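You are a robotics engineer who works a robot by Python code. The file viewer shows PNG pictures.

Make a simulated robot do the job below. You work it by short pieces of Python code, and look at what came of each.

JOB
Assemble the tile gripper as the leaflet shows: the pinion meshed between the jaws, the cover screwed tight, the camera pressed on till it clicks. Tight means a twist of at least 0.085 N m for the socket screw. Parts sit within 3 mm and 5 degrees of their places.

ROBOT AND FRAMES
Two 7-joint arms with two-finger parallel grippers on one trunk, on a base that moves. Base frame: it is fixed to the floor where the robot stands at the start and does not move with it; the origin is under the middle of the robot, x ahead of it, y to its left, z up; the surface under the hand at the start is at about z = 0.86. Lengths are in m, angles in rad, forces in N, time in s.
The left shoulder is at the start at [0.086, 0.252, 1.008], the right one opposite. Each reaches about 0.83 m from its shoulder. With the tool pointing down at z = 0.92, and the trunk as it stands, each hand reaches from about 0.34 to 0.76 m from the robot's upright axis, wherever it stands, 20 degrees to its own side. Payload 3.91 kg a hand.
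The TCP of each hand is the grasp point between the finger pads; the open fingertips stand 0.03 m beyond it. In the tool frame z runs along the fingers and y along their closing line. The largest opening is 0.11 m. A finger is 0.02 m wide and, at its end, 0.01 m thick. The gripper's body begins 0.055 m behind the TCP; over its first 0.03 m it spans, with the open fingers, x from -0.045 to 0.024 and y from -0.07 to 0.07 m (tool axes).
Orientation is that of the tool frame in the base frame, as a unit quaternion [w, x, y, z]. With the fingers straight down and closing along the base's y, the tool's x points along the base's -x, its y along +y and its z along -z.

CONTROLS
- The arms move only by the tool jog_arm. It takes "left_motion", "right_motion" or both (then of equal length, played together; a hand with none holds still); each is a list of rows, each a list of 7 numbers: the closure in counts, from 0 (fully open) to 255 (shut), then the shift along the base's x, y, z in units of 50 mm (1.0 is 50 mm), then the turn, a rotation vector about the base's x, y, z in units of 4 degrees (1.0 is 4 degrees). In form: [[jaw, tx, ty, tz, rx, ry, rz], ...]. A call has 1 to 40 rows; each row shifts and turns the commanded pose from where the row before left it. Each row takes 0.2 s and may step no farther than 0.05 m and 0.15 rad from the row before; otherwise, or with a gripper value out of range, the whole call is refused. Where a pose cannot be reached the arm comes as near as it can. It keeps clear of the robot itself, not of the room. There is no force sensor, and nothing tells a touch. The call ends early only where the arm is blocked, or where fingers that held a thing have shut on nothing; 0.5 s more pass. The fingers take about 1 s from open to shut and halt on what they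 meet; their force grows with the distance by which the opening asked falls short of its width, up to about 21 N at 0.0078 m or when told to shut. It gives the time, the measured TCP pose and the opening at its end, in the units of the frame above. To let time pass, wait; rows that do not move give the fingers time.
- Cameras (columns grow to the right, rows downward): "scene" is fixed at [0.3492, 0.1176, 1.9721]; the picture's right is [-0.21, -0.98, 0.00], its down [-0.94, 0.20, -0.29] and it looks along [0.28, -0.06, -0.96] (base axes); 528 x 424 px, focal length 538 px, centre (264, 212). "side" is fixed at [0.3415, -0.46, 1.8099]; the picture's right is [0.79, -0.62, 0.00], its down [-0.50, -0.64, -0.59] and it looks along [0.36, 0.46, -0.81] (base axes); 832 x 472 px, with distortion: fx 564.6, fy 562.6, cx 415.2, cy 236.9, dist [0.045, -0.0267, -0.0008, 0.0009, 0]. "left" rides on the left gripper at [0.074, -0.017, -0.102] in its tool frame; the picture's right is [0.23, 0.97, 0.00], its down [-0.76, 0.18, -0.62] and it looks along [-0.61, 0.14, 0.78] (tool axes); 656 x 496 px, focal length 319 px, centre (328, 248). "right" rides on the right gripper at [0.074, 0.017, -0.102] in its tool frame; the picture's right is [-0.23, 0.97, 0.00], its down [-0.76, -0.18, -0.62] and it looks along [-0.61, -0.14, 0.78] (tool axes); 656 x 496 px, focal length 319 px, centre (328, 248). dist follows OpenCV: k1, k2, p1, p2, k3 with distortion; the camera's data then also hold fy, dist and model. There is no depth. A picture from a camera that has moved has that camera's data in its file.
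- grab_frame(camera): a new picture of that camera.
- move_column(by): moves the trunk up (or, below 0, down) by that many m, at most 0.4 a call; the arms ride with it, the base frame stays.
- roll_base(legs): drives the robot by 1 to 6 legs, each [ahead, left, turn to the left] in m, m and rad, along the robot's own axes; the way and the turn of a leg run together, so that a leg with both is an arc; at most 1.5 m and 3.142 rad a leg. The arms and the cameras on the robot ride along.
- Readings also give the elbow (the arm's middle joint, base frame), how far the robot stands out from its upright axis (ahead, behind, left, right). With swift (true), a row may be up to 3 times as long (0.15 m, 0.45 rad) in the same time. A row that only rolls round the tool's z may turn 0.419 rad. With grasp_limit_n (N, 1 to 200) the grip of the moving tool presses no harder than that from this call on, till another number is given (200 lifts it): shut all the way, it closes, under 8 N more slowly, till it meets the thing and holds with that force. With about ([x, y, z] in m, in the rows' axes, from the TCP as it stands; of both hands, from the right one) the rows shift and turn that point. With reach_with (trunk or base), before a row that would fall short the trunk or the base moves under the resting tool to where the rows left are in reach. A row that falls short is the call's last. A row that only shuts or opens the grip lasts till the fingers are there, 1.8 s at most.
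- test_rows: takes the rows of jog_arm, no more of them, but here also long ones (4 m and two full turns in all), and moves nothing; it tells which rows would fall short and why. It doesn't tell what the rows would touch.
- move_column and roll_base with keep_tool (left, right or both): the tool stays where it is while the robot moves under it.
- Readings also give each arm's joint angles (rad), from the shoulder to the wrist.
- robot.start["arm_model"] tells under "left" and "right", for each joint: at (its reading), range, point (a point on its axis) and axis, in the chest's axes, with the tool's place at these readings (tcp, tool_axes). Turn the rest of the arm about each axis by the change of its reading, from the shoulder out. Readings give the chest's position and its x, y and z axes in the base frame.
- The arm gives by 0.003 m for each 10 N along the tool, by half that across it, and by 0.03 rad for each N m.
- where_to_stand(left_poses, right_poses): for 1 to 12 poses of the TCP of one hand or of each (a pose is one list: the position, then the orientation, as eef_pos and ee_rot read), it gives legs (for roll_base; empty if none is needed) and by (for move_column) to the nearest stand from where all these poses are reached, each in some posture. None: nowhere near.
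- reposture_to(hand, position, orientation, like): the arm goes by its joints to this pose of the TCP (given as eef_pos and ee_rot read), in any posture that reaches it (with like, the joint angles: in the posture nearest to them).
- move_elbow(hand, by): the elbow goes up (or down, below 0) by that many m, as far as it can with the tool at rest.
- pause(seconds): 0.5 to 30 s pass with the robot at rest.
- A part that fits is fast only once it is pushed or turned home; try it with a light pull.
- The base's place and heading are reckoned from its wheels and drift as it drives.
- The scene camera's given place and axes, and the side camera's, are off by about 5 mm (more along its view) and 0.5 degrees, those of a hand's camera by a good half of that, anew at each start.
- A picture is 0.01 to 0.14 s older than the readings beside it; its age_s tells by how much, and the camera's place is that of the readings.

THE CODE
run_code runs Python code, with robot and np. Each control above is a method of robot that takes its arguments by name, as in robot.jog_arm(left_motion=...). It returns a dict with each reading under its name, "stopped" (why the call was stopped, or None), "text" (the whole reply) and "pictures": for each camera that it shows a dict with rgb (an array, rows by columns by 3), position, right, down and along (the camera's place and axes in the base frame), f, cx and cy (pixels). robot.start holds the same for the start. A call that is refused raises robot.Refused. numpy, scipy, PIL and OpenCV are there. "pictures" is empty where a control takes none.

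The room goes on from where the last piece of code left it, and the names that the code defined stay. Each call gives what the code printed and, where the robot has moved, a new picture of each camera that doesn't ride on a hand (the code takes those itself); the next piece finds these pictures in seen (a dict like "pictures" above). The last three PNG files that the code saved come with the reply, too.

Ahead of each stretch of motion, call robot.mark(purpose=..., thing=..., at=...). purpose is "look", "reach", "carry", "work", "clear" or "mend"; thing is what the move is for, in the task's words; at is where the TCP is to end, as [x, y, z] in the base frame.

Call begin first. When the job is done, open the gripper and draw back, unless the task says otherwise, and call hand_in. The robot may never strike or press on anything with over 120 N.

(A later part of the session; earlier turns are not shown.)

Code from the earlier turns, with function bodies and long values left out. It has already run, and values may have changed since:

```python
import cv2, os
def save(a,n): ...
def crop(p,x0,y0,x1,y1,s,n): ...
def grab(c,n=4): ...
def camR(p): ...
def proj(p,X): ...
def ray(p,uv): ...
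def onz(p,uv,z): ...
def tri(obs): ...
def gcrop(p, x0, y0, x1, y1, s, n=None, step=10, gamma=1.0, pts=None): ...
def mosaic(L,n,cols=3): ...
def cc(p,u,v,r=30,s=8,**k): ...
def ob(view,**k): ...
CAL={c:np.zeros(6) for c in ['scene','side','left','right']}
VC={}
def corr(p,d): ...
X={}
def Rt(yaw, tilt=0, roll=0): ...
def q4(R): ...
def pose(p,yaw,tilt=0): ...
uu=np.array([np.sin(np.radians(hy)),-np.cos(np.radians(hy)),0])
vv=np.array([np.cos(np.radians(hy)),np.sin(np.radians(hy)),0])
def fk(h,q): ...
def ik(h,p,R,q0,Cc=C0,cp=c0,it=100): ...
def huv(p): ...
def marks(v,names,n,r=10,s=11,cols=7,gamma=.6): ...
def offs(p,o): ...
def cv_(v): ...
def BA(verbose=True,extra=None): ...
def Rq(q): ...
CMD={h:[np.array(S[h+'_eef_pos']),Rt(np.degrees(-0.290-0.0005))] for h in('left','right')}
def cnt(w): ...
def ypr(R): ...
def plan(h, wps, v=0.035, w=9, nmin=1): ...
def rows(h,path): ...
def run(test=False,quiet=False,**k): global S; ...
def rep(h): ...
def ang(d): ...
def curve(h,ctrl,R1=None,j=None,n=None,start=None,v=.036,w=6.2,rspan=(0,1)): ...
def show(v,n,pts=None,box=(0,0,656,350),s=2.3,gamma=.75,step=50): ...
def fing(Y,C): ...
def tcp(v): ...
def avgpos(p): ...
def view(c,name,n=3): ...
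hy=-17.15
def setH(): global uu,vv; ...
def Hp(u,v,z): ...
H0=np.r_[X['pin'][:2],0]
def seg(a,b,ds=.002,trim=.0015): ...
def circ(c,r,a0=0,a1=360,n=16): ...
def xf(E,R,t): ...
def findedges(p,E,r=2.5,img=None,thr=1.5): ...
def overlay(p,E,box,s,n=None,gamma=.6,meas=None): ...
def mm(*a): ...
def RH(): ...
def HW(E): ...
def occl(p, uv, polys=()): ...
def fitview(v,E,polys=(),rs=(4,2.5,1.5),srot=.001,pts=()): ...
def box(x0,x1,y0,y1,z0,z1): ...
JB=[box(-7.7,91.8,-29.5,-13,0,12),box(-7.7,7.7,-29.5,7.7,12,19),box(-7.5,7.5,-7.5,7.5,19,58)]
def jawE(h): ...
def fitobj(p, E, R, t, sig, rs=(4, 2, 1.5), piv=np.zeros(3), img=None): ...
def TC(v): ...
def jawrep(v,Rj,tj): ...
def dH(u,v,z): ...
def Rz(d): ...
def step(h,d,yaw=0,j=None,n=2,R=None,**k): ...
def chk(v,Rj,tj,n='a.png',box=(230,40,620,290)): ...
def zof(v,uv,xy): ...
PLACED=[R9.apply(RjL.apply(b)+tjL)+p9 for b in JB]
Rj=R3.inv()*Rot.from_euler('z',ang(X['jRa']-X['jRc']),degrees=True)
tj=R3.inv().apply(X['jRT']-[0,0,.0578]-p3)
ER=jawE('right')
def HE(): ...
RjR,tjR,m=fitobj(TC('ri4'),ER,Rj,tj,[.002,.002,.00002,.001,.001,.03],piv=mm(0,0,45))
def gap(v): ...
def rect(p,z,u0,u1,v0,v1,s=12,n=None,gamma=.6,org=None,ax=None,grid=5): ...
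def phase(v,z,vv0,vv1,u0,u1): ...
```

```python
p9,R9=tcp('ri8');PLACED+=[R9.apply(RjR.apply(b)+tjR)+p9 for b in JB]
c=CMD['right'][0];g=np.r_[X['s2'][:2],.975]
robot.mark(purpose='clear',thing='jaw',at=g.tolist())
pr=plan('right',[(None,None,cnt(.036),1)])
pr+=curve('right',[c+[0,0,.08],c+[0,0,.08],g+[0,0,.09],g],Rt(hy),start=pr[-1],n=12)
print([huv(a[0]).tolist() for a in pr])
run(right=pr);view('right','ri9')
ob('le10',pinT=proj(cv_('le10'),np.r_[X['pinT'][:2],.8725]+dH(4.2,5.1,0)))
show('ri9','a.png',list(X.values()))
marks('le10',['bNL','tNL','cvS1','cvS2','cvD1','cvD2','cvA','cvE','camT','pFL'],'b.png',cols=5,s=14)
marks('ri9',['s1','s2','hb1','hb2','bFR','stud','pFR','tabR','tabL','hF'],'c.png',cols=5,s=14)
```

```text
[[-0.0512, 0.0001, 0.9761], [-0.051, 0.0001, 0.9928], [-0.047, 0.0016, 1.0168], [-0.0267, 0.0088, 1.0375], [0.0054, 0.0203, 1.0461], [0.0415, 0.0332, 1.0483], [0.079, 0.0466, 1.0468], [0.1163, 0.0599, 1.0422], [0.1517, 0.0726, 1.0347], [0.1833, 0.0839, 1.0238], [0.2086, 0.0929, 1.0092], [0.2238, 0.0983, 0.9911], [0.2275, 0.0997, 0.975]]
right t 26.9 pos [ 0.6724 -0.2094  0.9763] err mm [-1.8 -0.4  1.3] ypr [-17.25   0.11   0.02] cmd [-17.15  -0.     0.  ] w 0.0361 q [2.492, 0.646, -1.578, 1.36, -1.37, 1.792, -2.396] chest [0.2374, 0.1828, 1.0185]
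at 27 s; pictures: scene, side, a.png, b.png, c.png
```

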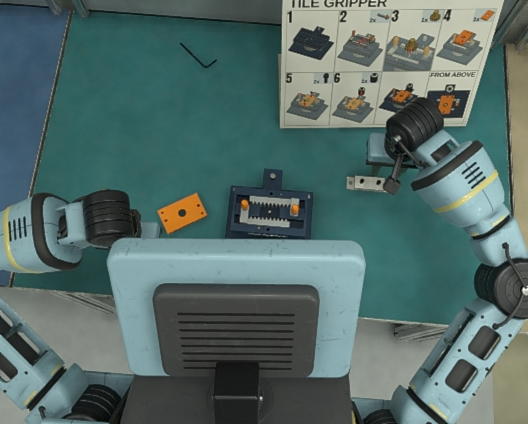

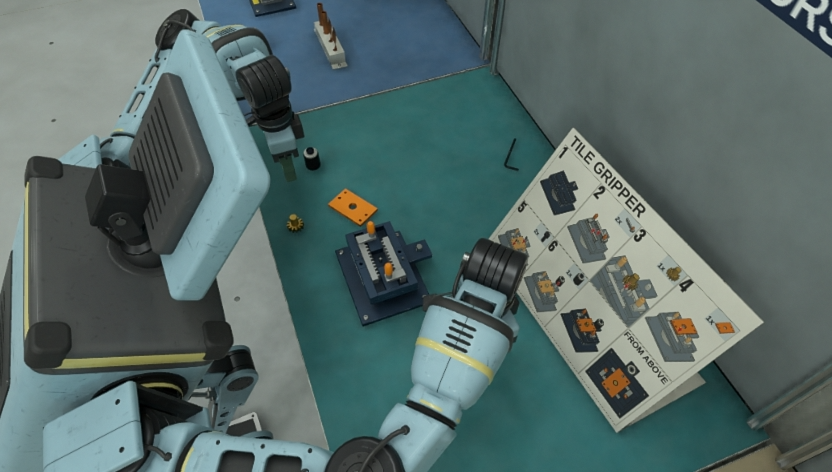

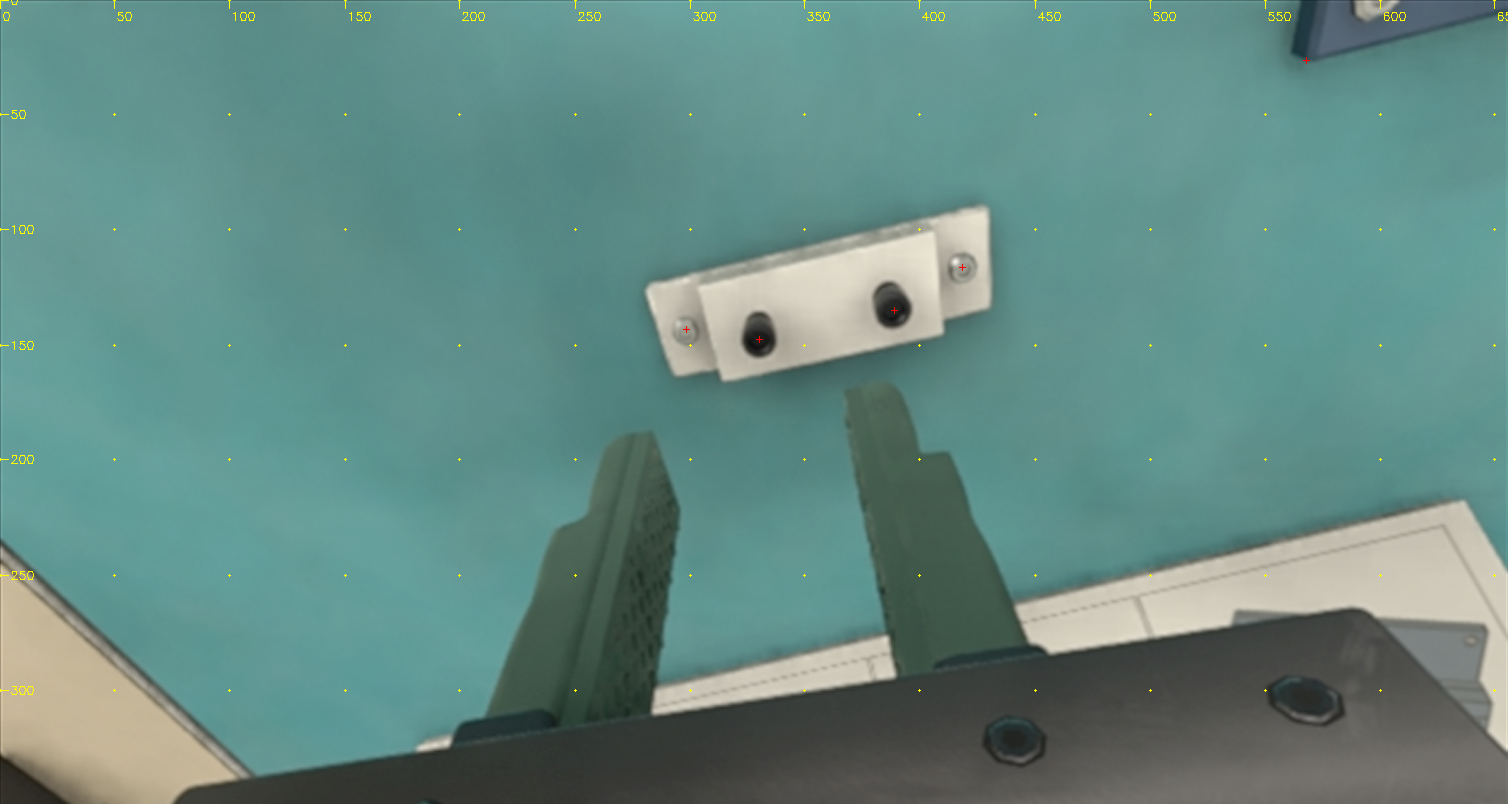

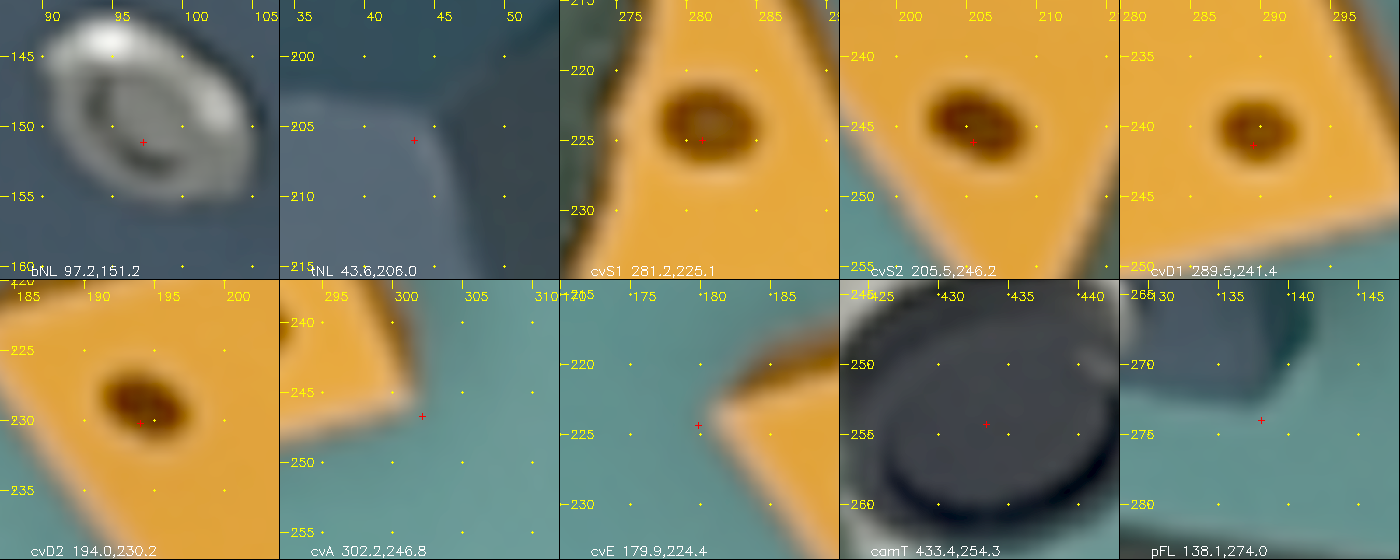

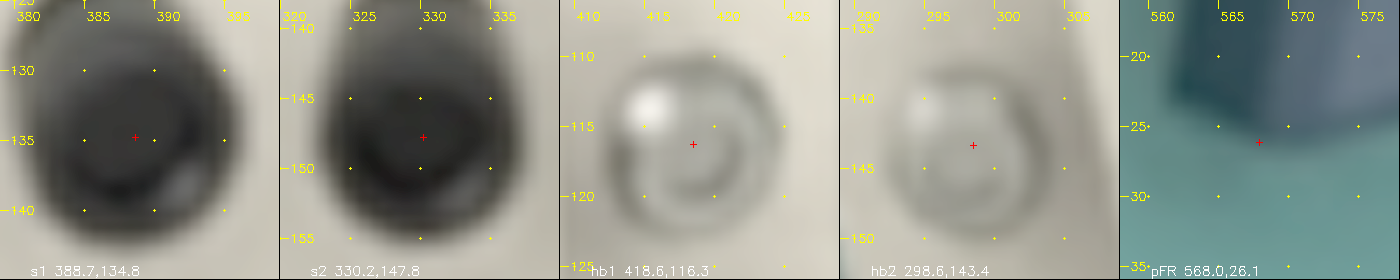

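```python
ob('le10',bNL=(97.2,149.8),tNL=(44.8,203.8),cvS1=(281.6,224),cvS2=(205.8,245),cvD1=(289.9,240.4),cvD2=(194.3,229),cvA=(302.2,245.9),cvE=(180,223.3),camT=(434,253.4))
ob('ri9',s1=(388.7,135),s2=(330.3,148.1),hb1=(418.5,116.8),hb2=(298.1,143.9))
vc5=VC['le5'].copy();BA(False,fing);VC['le5']=vc5
for n in['pin','hN','pinT','camT','cvC','s1','s2']:print(n,X[n],huv(X[n]))
print({c:np.round(CAL[c]*1e3,2) for c in CAL})
print(tcp('le10')[0]-CMD['left'][0],tcp('ri9')[0]-CMD['right'][0])
e=tcp('le10')[0]-CMD['left'][0]
g=np.r_[X['pinT'][:2],.907]
robot.mark(purpose='reach',thing='pinion',at=g.tolist())
pl=curve('left',[g-e+[0,0,.075],g-e+[0,0,.05],g-e],Rt(hy-3.3),n=6)
run(left=pl);view('left','le11')
show('le11','a.png',list(X.values()))
rect(cv_('le11'),.873,-30,30,-25,30,20,'b.png',org=X['pinT'])
```

```text
pin [0.646  0.0378 0.9256] [ 0.     -0.      0.9256]
hN [0.6097 0.0488 0.9278] [ 0.0002 -0.038   0.9278]
pinT [0.5774 0.2495 0.8935] [-0.1821 -0.128   0.8935]
camT [0.7003 0.3772 0.9063] [-0.3404 -0.0482  0.9063]
cvC [0.6994 0.217  0.867 ] [-0.187  -0.0018  0.867 ]
s1 [ 0.6847 -0.1747  0.8839] [0.1916 0.0997 0.8839]
s2 [ 0.6742 -0.209   0.8839] [0.2275 0.0997 0.8839]
{'scene': array([-2.01,  2.34, -1.09, -2.64,  1.94, -0.38]), 'side': array([ 2.6 ,  2.22,  1.5 , -2.83, -4.05, -0.23]), 'left': array([ 1.56, -1.35,  2.11,  1.25, -2.2 ,  3.22]), 'right': array([-0.64,  0.35,  4.17,  0.96,  2.66, -3.4 ])}
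[-0.0006 -0.0003 -0.0001] [-0.0014  0.      0.0018]
left t 28.5 pos [0.5788 0.2494 0.9067] err mm [ 0.8 -0.5 -0.4] ypr [-20.51   0.13  -0.09] cmd [-20.45  -0.     0.  ] w 0.0399 q [2.491, 0.785, -1.578, 2.302, 1.866, -1.581, 1.452] chest [0.2375, 0.1829, 1.0182]
at 29 s; pictures: scene, side, a.png, b.png
```

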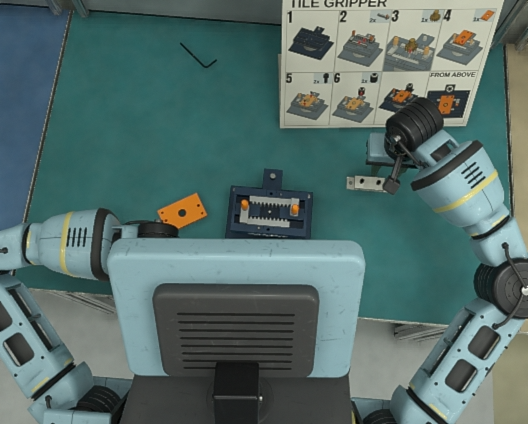

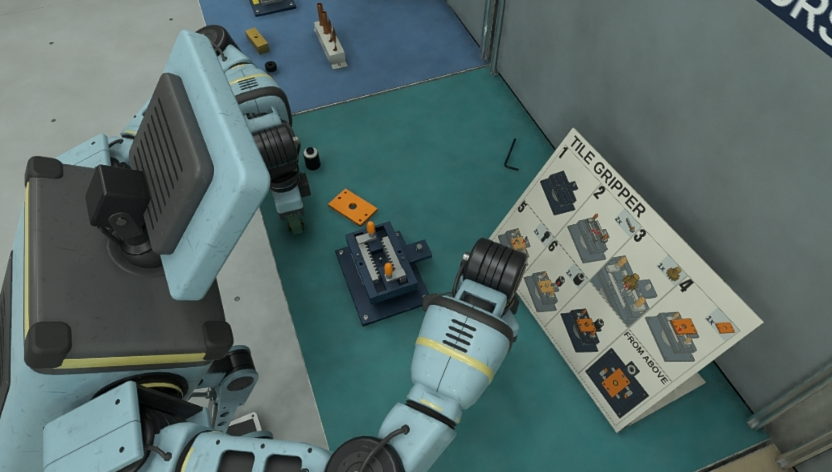

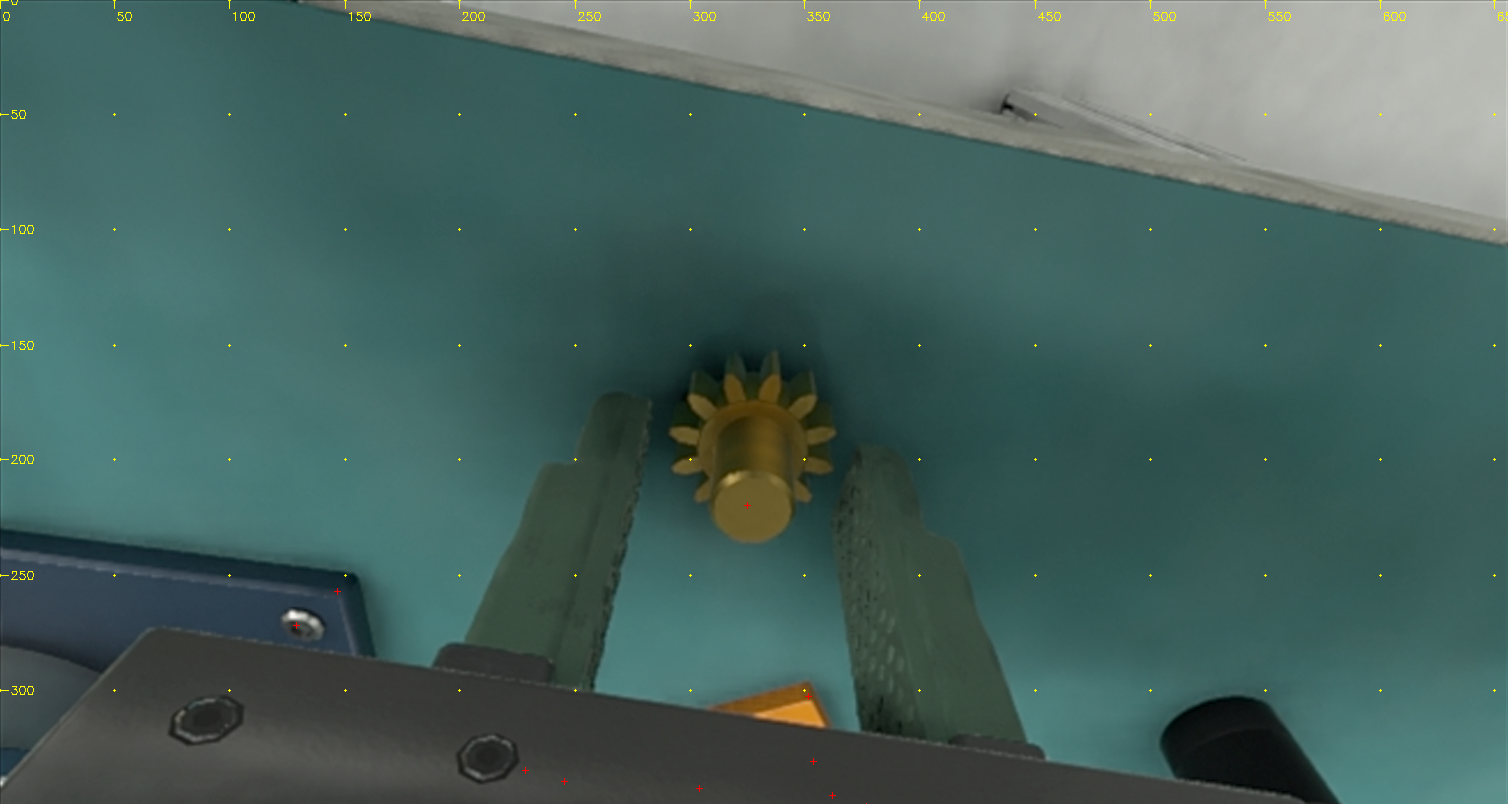

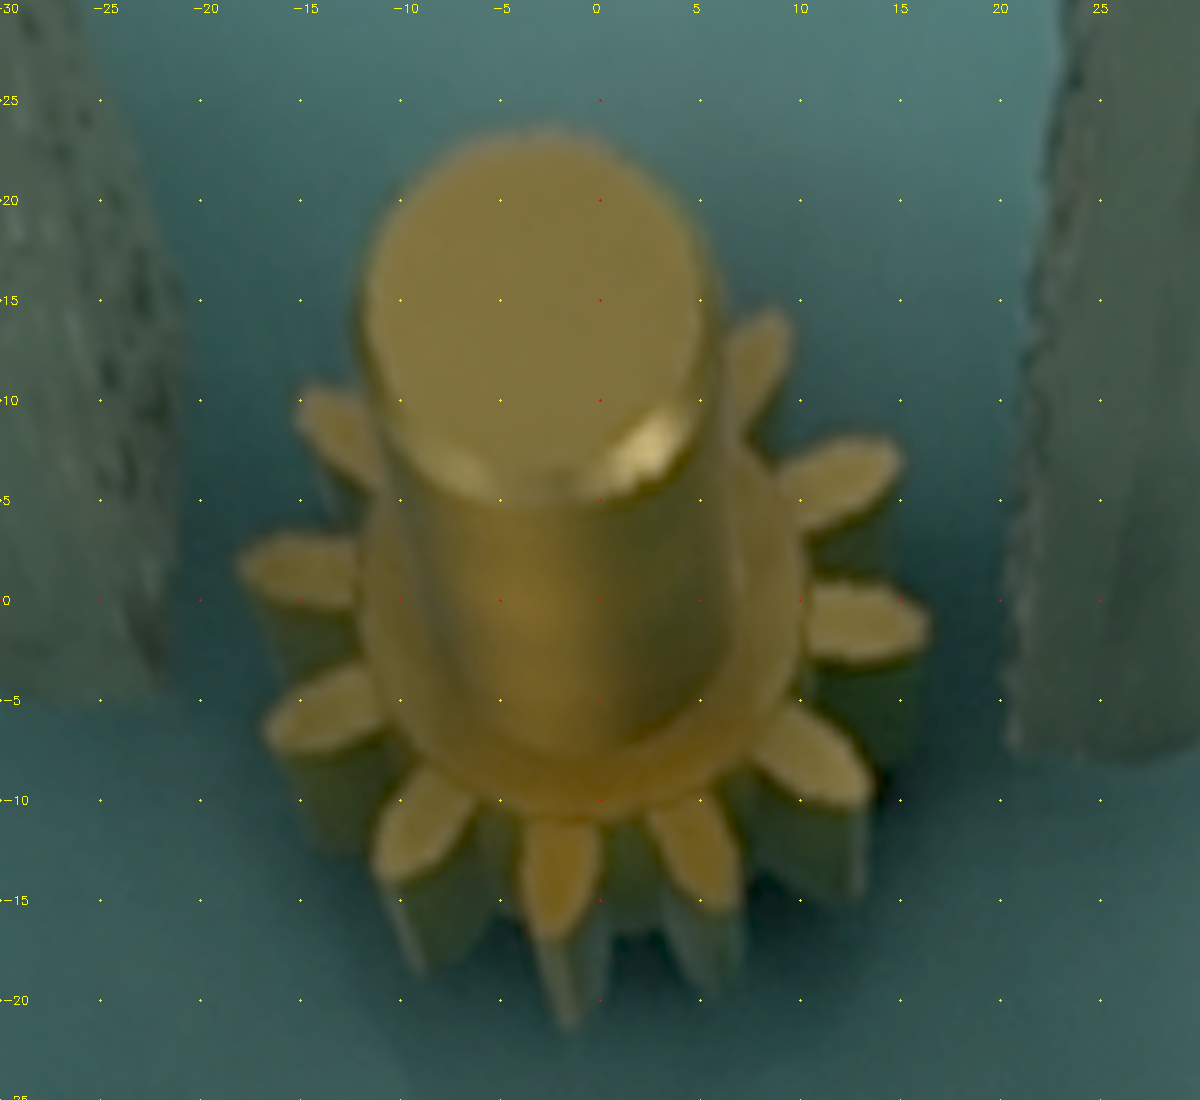

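```python
run(left=plan('left',[(None,None,255,1)]));view('left','le12')
zg=CMD['left'][0][2]
c=CMD['left'][0];g=Hp(0,0,.984)-np.array([-.0002,-.0006,0])
pl=curve('left',[c+[0,0,.13],Hp(-.10,-.12,1.04),g+dH(0,-30,50),g+[0,0,.035],g],Rt(hy),n=11)
print([huv(a[0]).tolist() for a in pl])
robot.mark(purpose='carry',thing='pinion',at=Hp(0,0,.962).tolist())
run(left=pl);view('left','le13')
TAX=(np.array([0,-1.,0]),np.array([-1.,0,0]))
mosaic([rect(TC(v),.0342,-22,22,-25,25,16,org=[0,0],ax=TAX) for v in('le12','le13')],'b.png',2)
PB=[box(-19,19,-19,19,33,49),box(-8,8,-8,8,12,34)]
def chk2(v,B,n='a.png',box=(150,40,520,290)):
    E,m=fitview(v,HW(HE()),[proj(TC(v),b) for b in B]+[proj(cv_(v),b) for b in PLACED])
    overlay(cv_(v),E,box,1500/(box[2]-box[0]),n,meas=m)
chk2('le13',PB)
```

```text
left t 29.3 pos [0.5788 0.2494 0.9068] err mm [ 0.8 -0.5 -0.3] ypr [-20.51   0.13  -0.09] cmd [-20.45  -0.     0.  ] w 0.0152 q [2.491, 0.785, -1.578, 2.302, 1.866, -1.581, 1.452] chest [0.2375, 0.1829, 1.0182]
[[-0.182, -0.1274, 0.9234], [-0.1787, -0.1269, 0.9473], [-0.1686, -0.1245, 0.9756], [-0.1477, -0.1173, 1.002], [-0.1178, -0.1035, 1.0192], [-0.0857, -0.0847, 1.0271], [-0.0556, -0.0629, 1.0283], [-0.0298, -0.04, 1.0245], [-0.0107, -0.0185, 1.0155], [-0.0016, -0.0033, 0.9998], [-0.0006, 0.0, 0.984]]
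left t 32.0 pos [0.6464 0.0388 0.984 ] err mm [0.2 0.4 0. ] ypr [-17.02  -0.11  -0.02] cmd [-17.15  -0.     0.  ] w 0.0152 q [2.569, 0.133, -1.574, 1.422, 1.941, -1.672, 1.299] chest [0.2374, 0.1829, 1.0183]
le13 n 227 med res px 0.25 corr [-0.5 -0.4  0.5 -0.  -1.1 -0.6] tcp huv [-0.0012  0.0001  0.9835] [-17.22  -0.1   -0.02] act-cmd [ 0.26  0.52 -0.53]
at 32 s; pictures: scene, side, b.png, a.png
```

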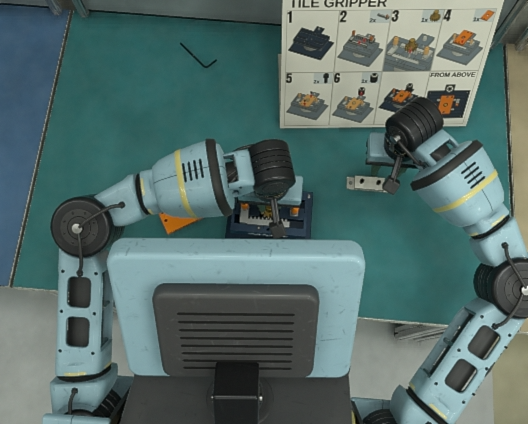

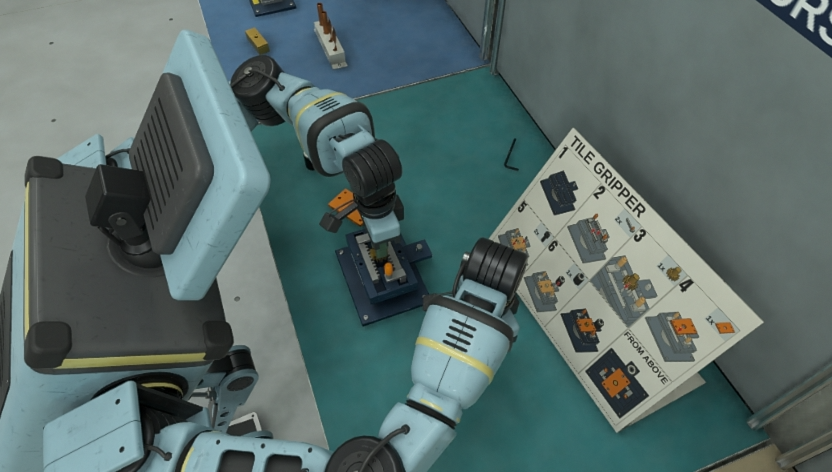

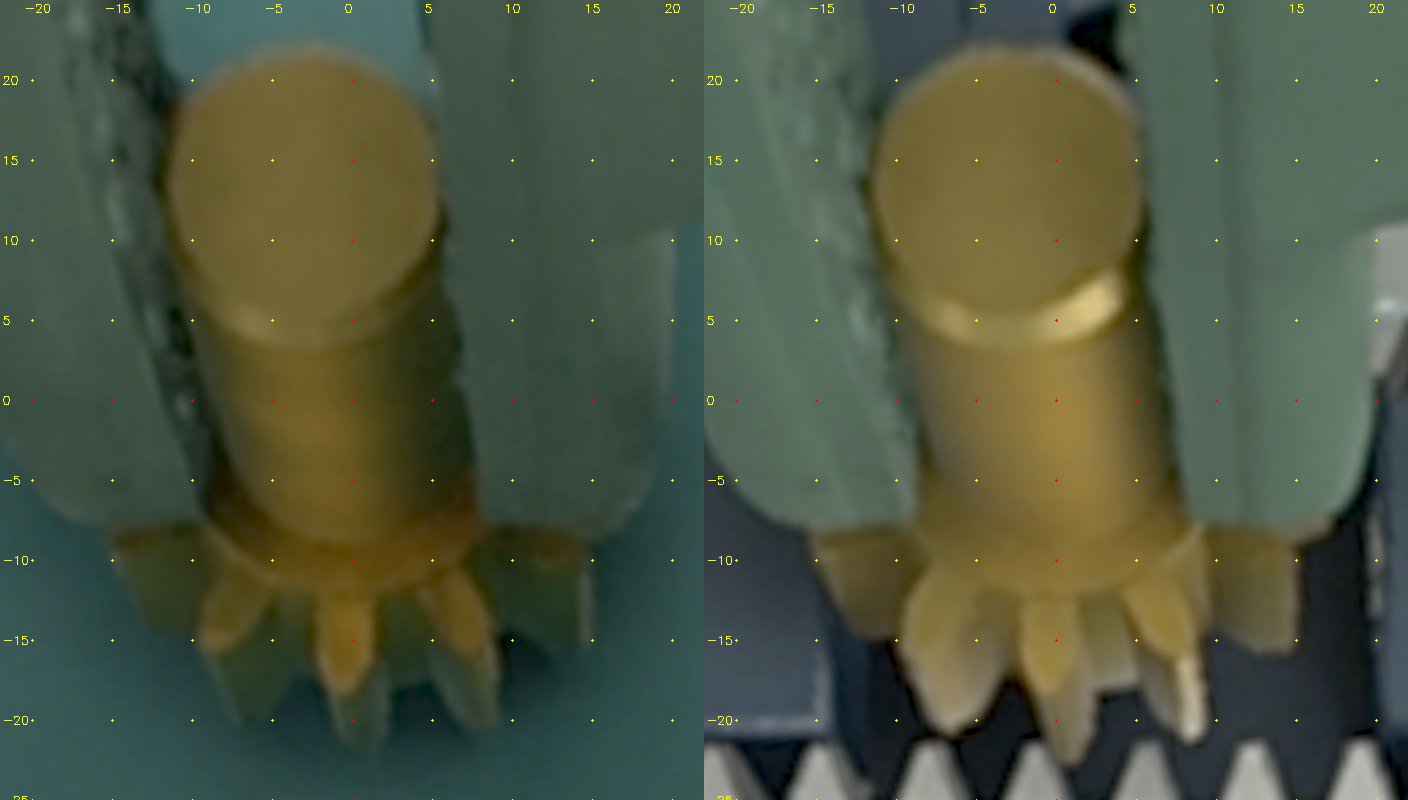

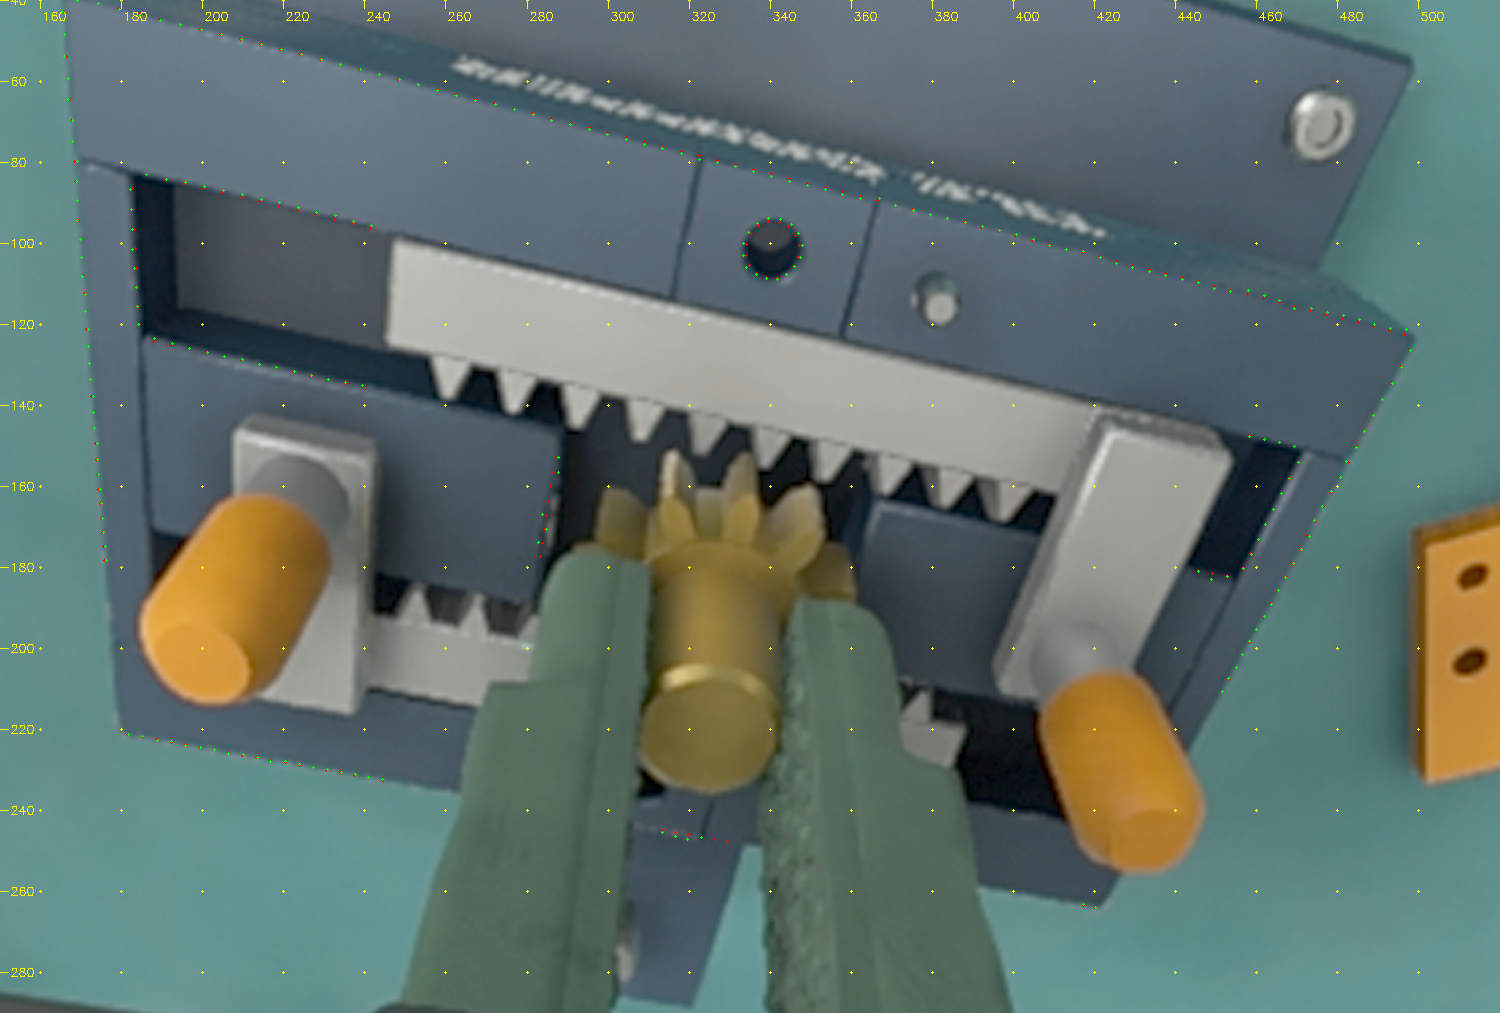

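```python
print('near',phase('le13',.9275,-17.5,-15.5,-38,36),'far',phase('le13',.9275,15,17,22,40))
step('left',dH(1.2,.2,-6.5),0,n=2)
view('left','le14');chk2('le14',PB)
rect(cv_('le14'),.9285,-35,35,-35,15,20,'b.png')
print('near',phase('le14',.9275,-17.5,-15.5,10,38),phase('le14',.9275,-17.5,-15.5,-39,-10))
```

```text
near 2.754658438527514 far -3.689082856924044
left t 32.9 pos [0.6456 0.0374 0.9784] err mm [-0.5  0.2  0.9] ypr [-17.25  -0.02   0.11] cmd [-17.15  -0.     0.  ] w 0.0152 q [2.56, 0.129, -1.58, 1.424, 1.934, -1.663, 1.3] chest [0.2374, 0.1828, 1.0182]
le14 n 207 med res px 0.29 corr [-0.8 -0.3  0.7 -0.3 -0.8 -1. ] tcp huv [0.0009 0.0005 0.9776] [-17.24  -0.09   0.03] act-cmd [ 0.18 -0.4   0.14]
near 2.665611318332597 2.8091714803708325
at 33 s; pictures: scene, side, a.png, b.png
```

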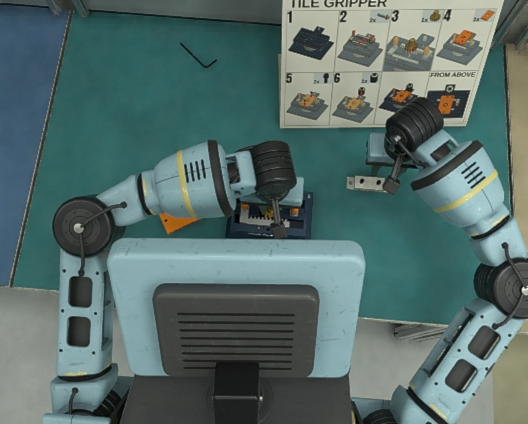

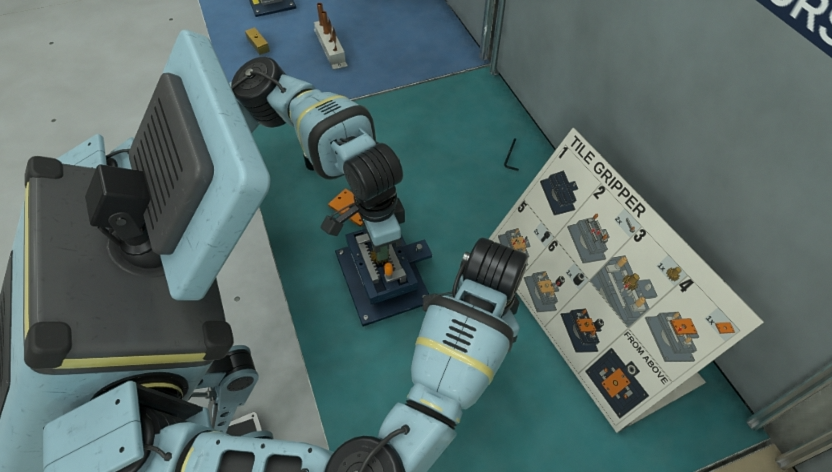

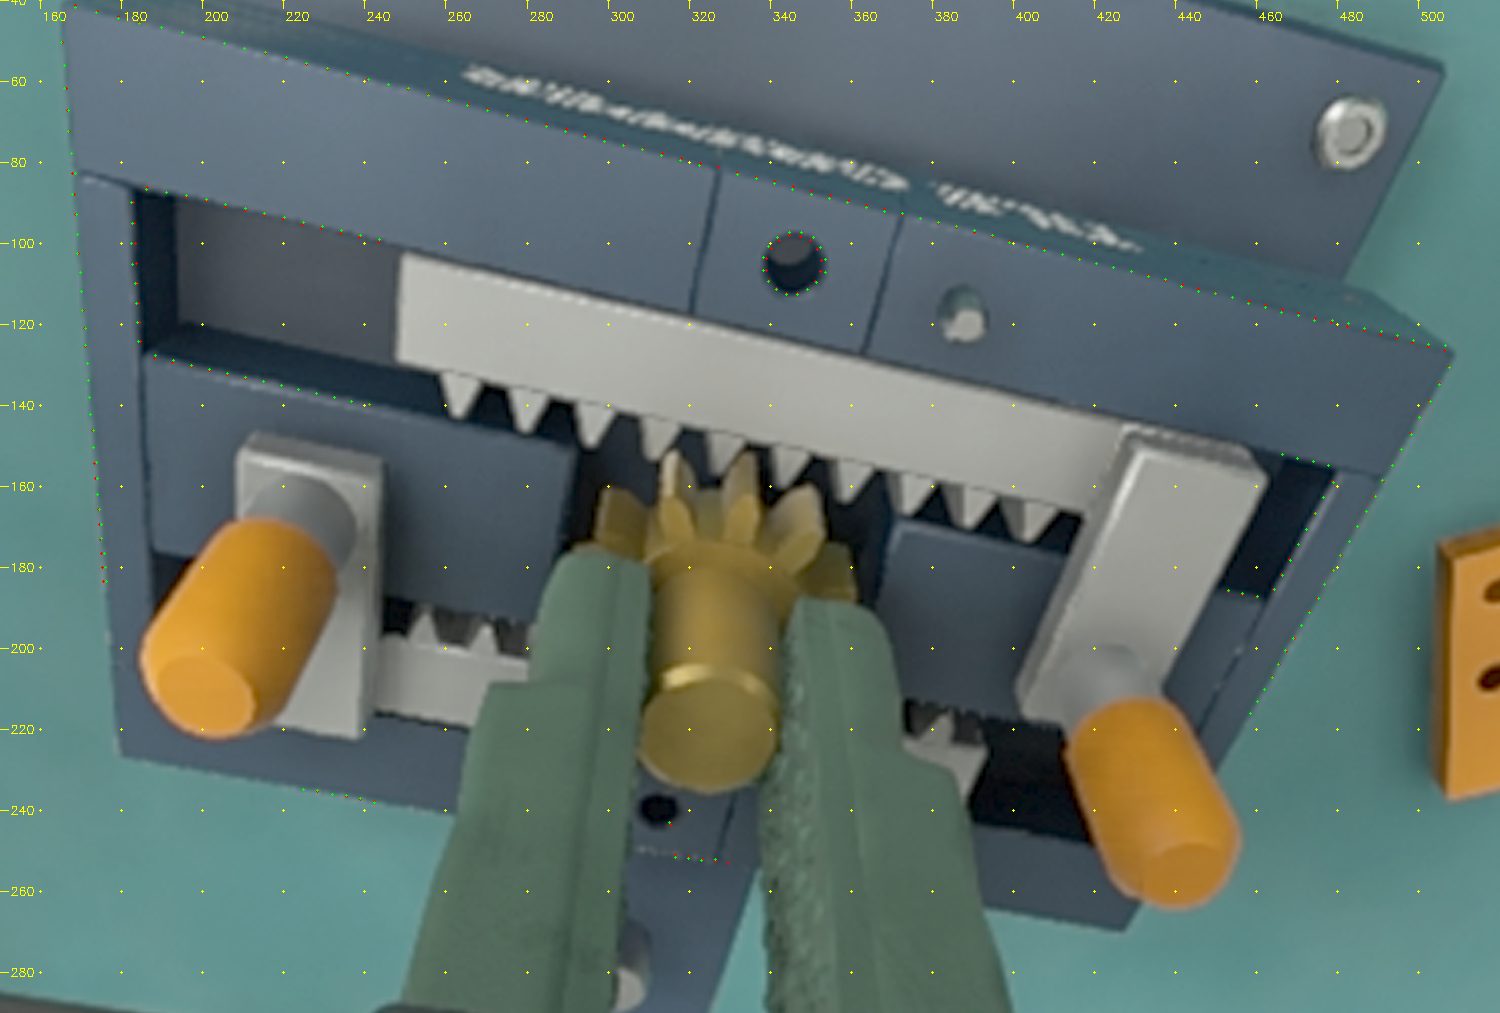

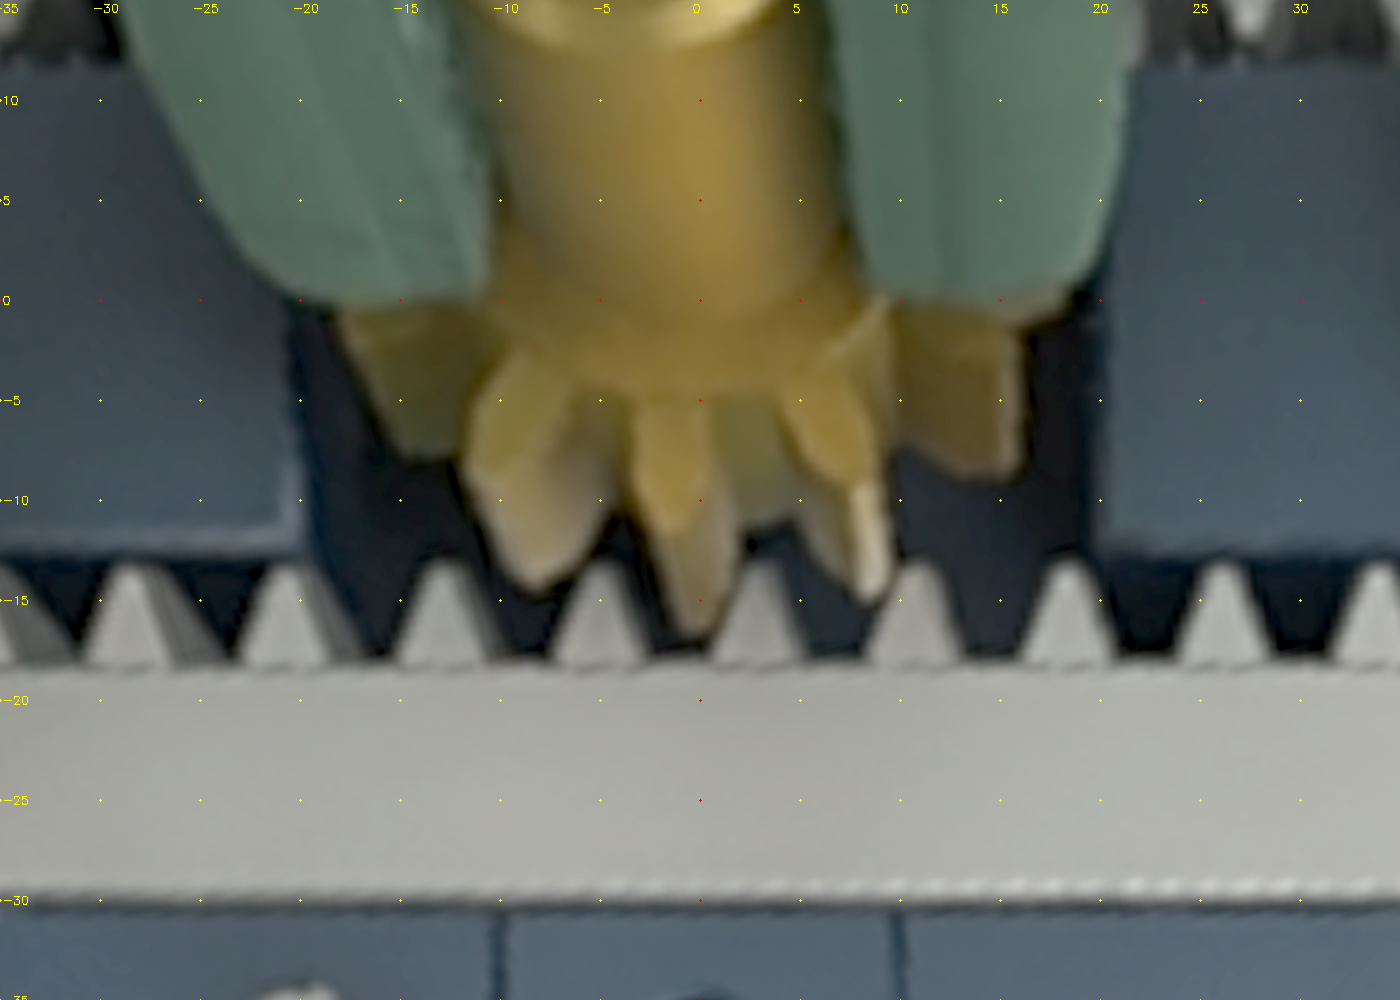

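```python
c=CMD['left'][0];R1=Rz(-.8)*CMD['left'][1]
run(left=plan('left',[(c+dH(-1,-.2,-.6),R1,None,1),(c+dH(-1,-.2,-3.7),R1,None,2)]))
view('left','le15');chk2('le15',PB)
rect(cv_('le15'),.9275,-35,35,-35,15,20,'b.png')
```

```text
left t 33.9 pos [0.6447 0.0376 0.9745] err mm [-1.5 -0.6  0.7] ypr [-17.72  -0.13   0.1 ] cmd [-17.95  -0.     0.  ] w 0.0152 q [2.553, 0.134, -1.58, 1.438, 1.927, -1.658, 1.297] chest [0.2375, 0.1829, 1.0182]
le15 n 212 med res px 0.22 corr [ 0.   0.2  0.3 -0.3 -0.8 -0.2] tcp huv [-0.0001 -0.0002  0.9739] [-17.77  -0.06   0.05] act-cmd [-0.26 -0.24  0.13]
at 34 s; pictures: scene, side, a.png, b.png
```

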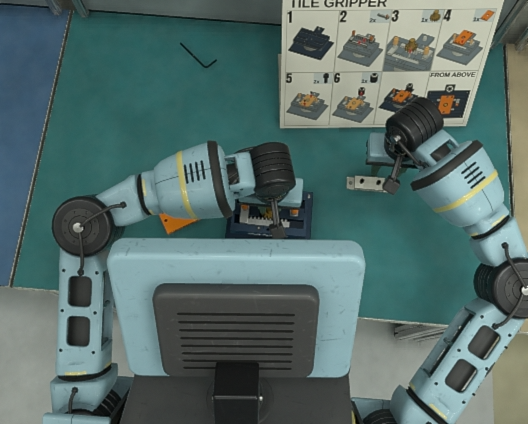

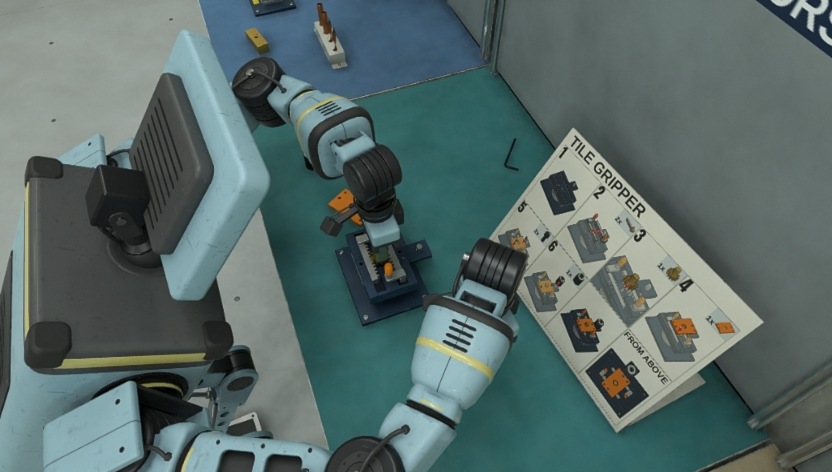

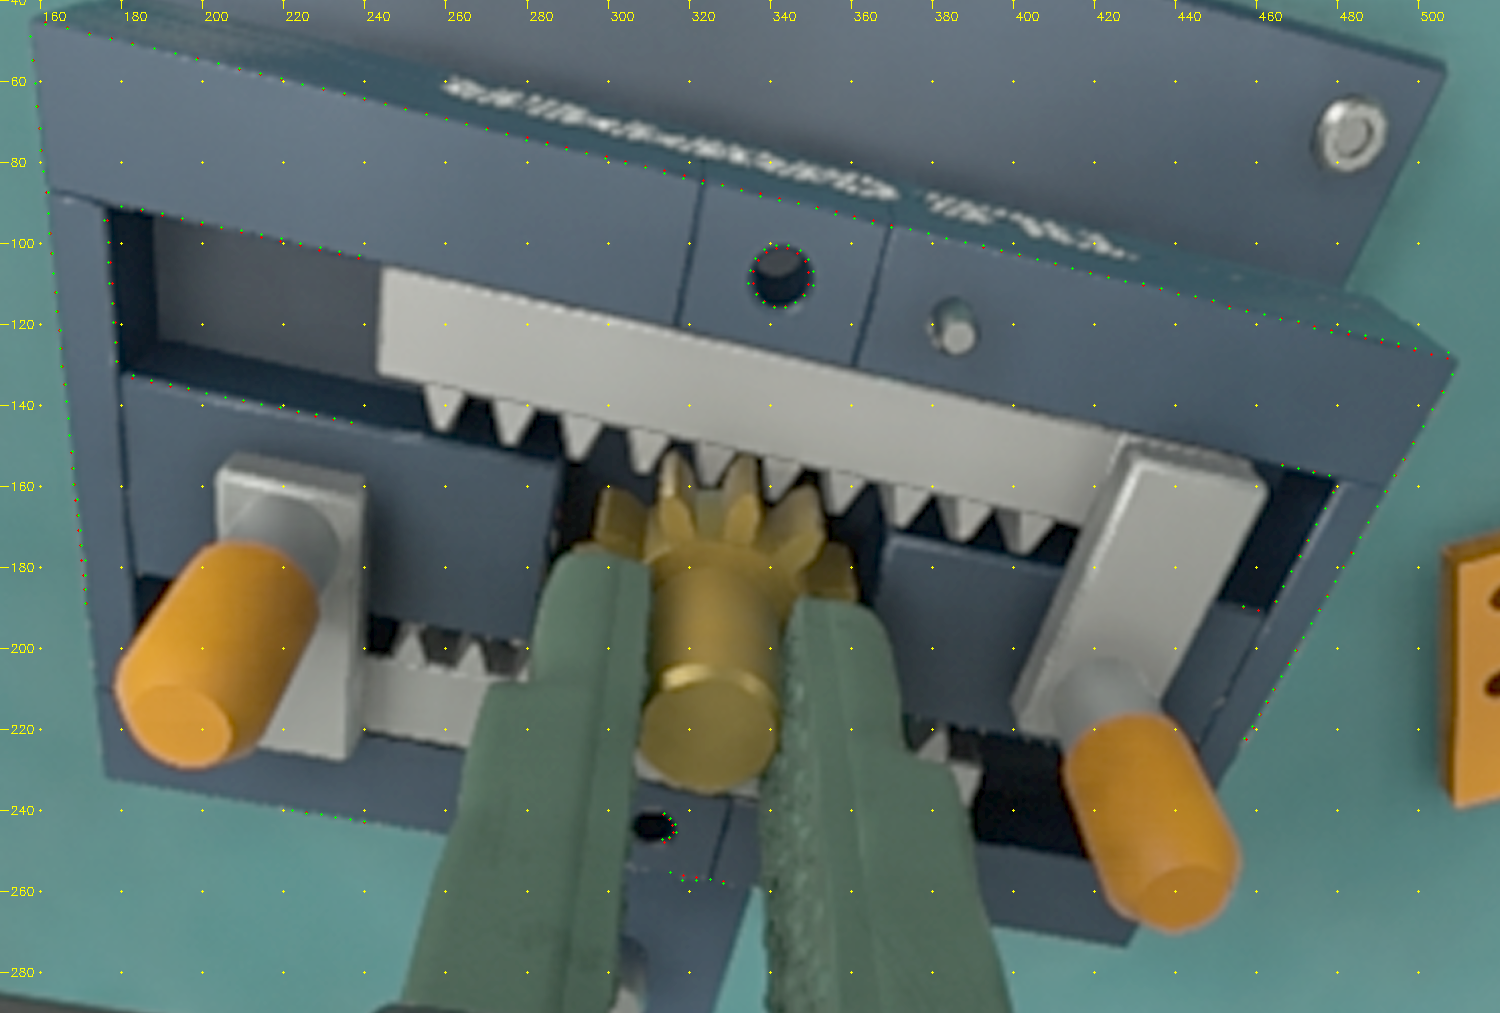

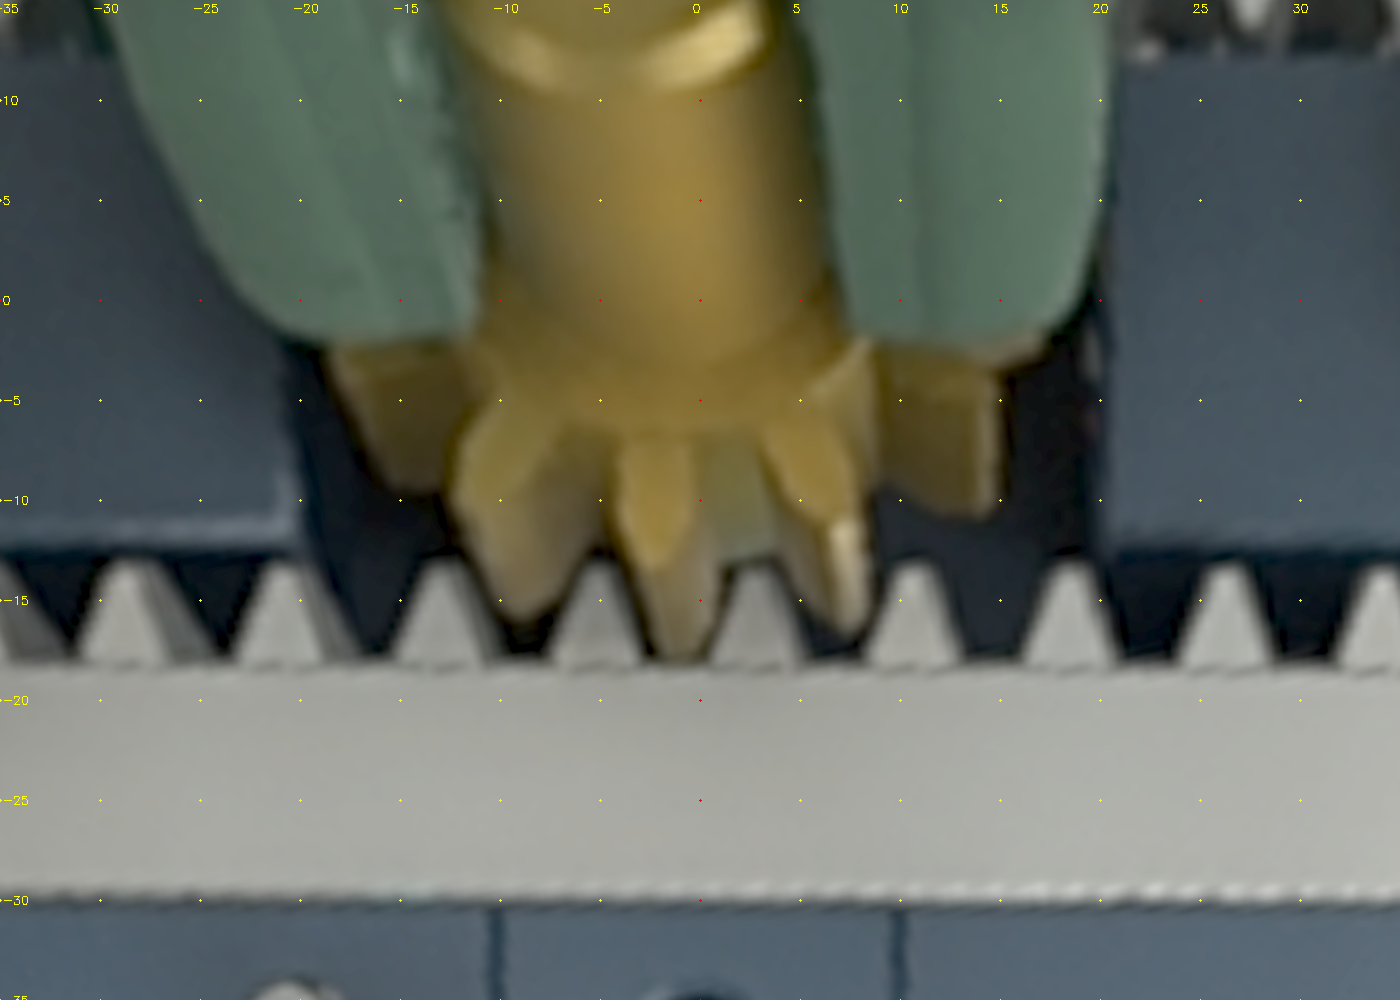

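```python
step('left',dH(0,.35,-3),0,n=2)
view('left','le16');chk2('le16',PB)
if (tcp('le16')[0]-CMD['left'][0])[2]<.0009:
    step('left',dH(0,0,-9.3),0,n=3)
    view('left','le17');chk2('le17',PB)
    rect(cv_('le17'),.9275,-35,35,-35,15,20,'b.png')
```

```text
left t 34.5 pos [0.6456 0.0382 0.9719] err mm [-0.9  0.1  1.1] ypr [-17.72  -0.02   0.11] cmd [-17.95  -0.     0.  ] w 0.0152 q [2.55, 0.133, -1.583, 1.436, 1.923, -1.655, 1.299] chest [0.2375, 0.183, 1.0182]
le16 n 216 med res px 0.22 corr [-0.8  0.8  0.5 -0.4 -0.7 -1.3] tcp huv [0.0004 0.0005 0.9716] [-17.75  -0.08   0.  ] act-cmd [-0.11 -0.79  0.76]
left t 35.4 pos [0.6466 0.0376 0.9613] err mm [ 0.1 -0.5 -0.2] ypr [-17.72   0.1    0.13] cmd [-17.95  -0.     0.  ] w 0.0152 q [2.534, 0.136, -1.59, 1.454, 1.908, -1.641, 1.306] chest [0.2376, 0.1829, 1.0182]
le17 n 216 med res px 0.29 corr [ 0.3  0.2  0.5 -0.4 -0.3 -1.9] tcp huv [0.     0.0008 0.9611] [-17.75   0.03  -0.01] act-cmd [ 0.31 -0.6  -0.39]
at 35 s; pictures: scene, side, a.png, b.png
```

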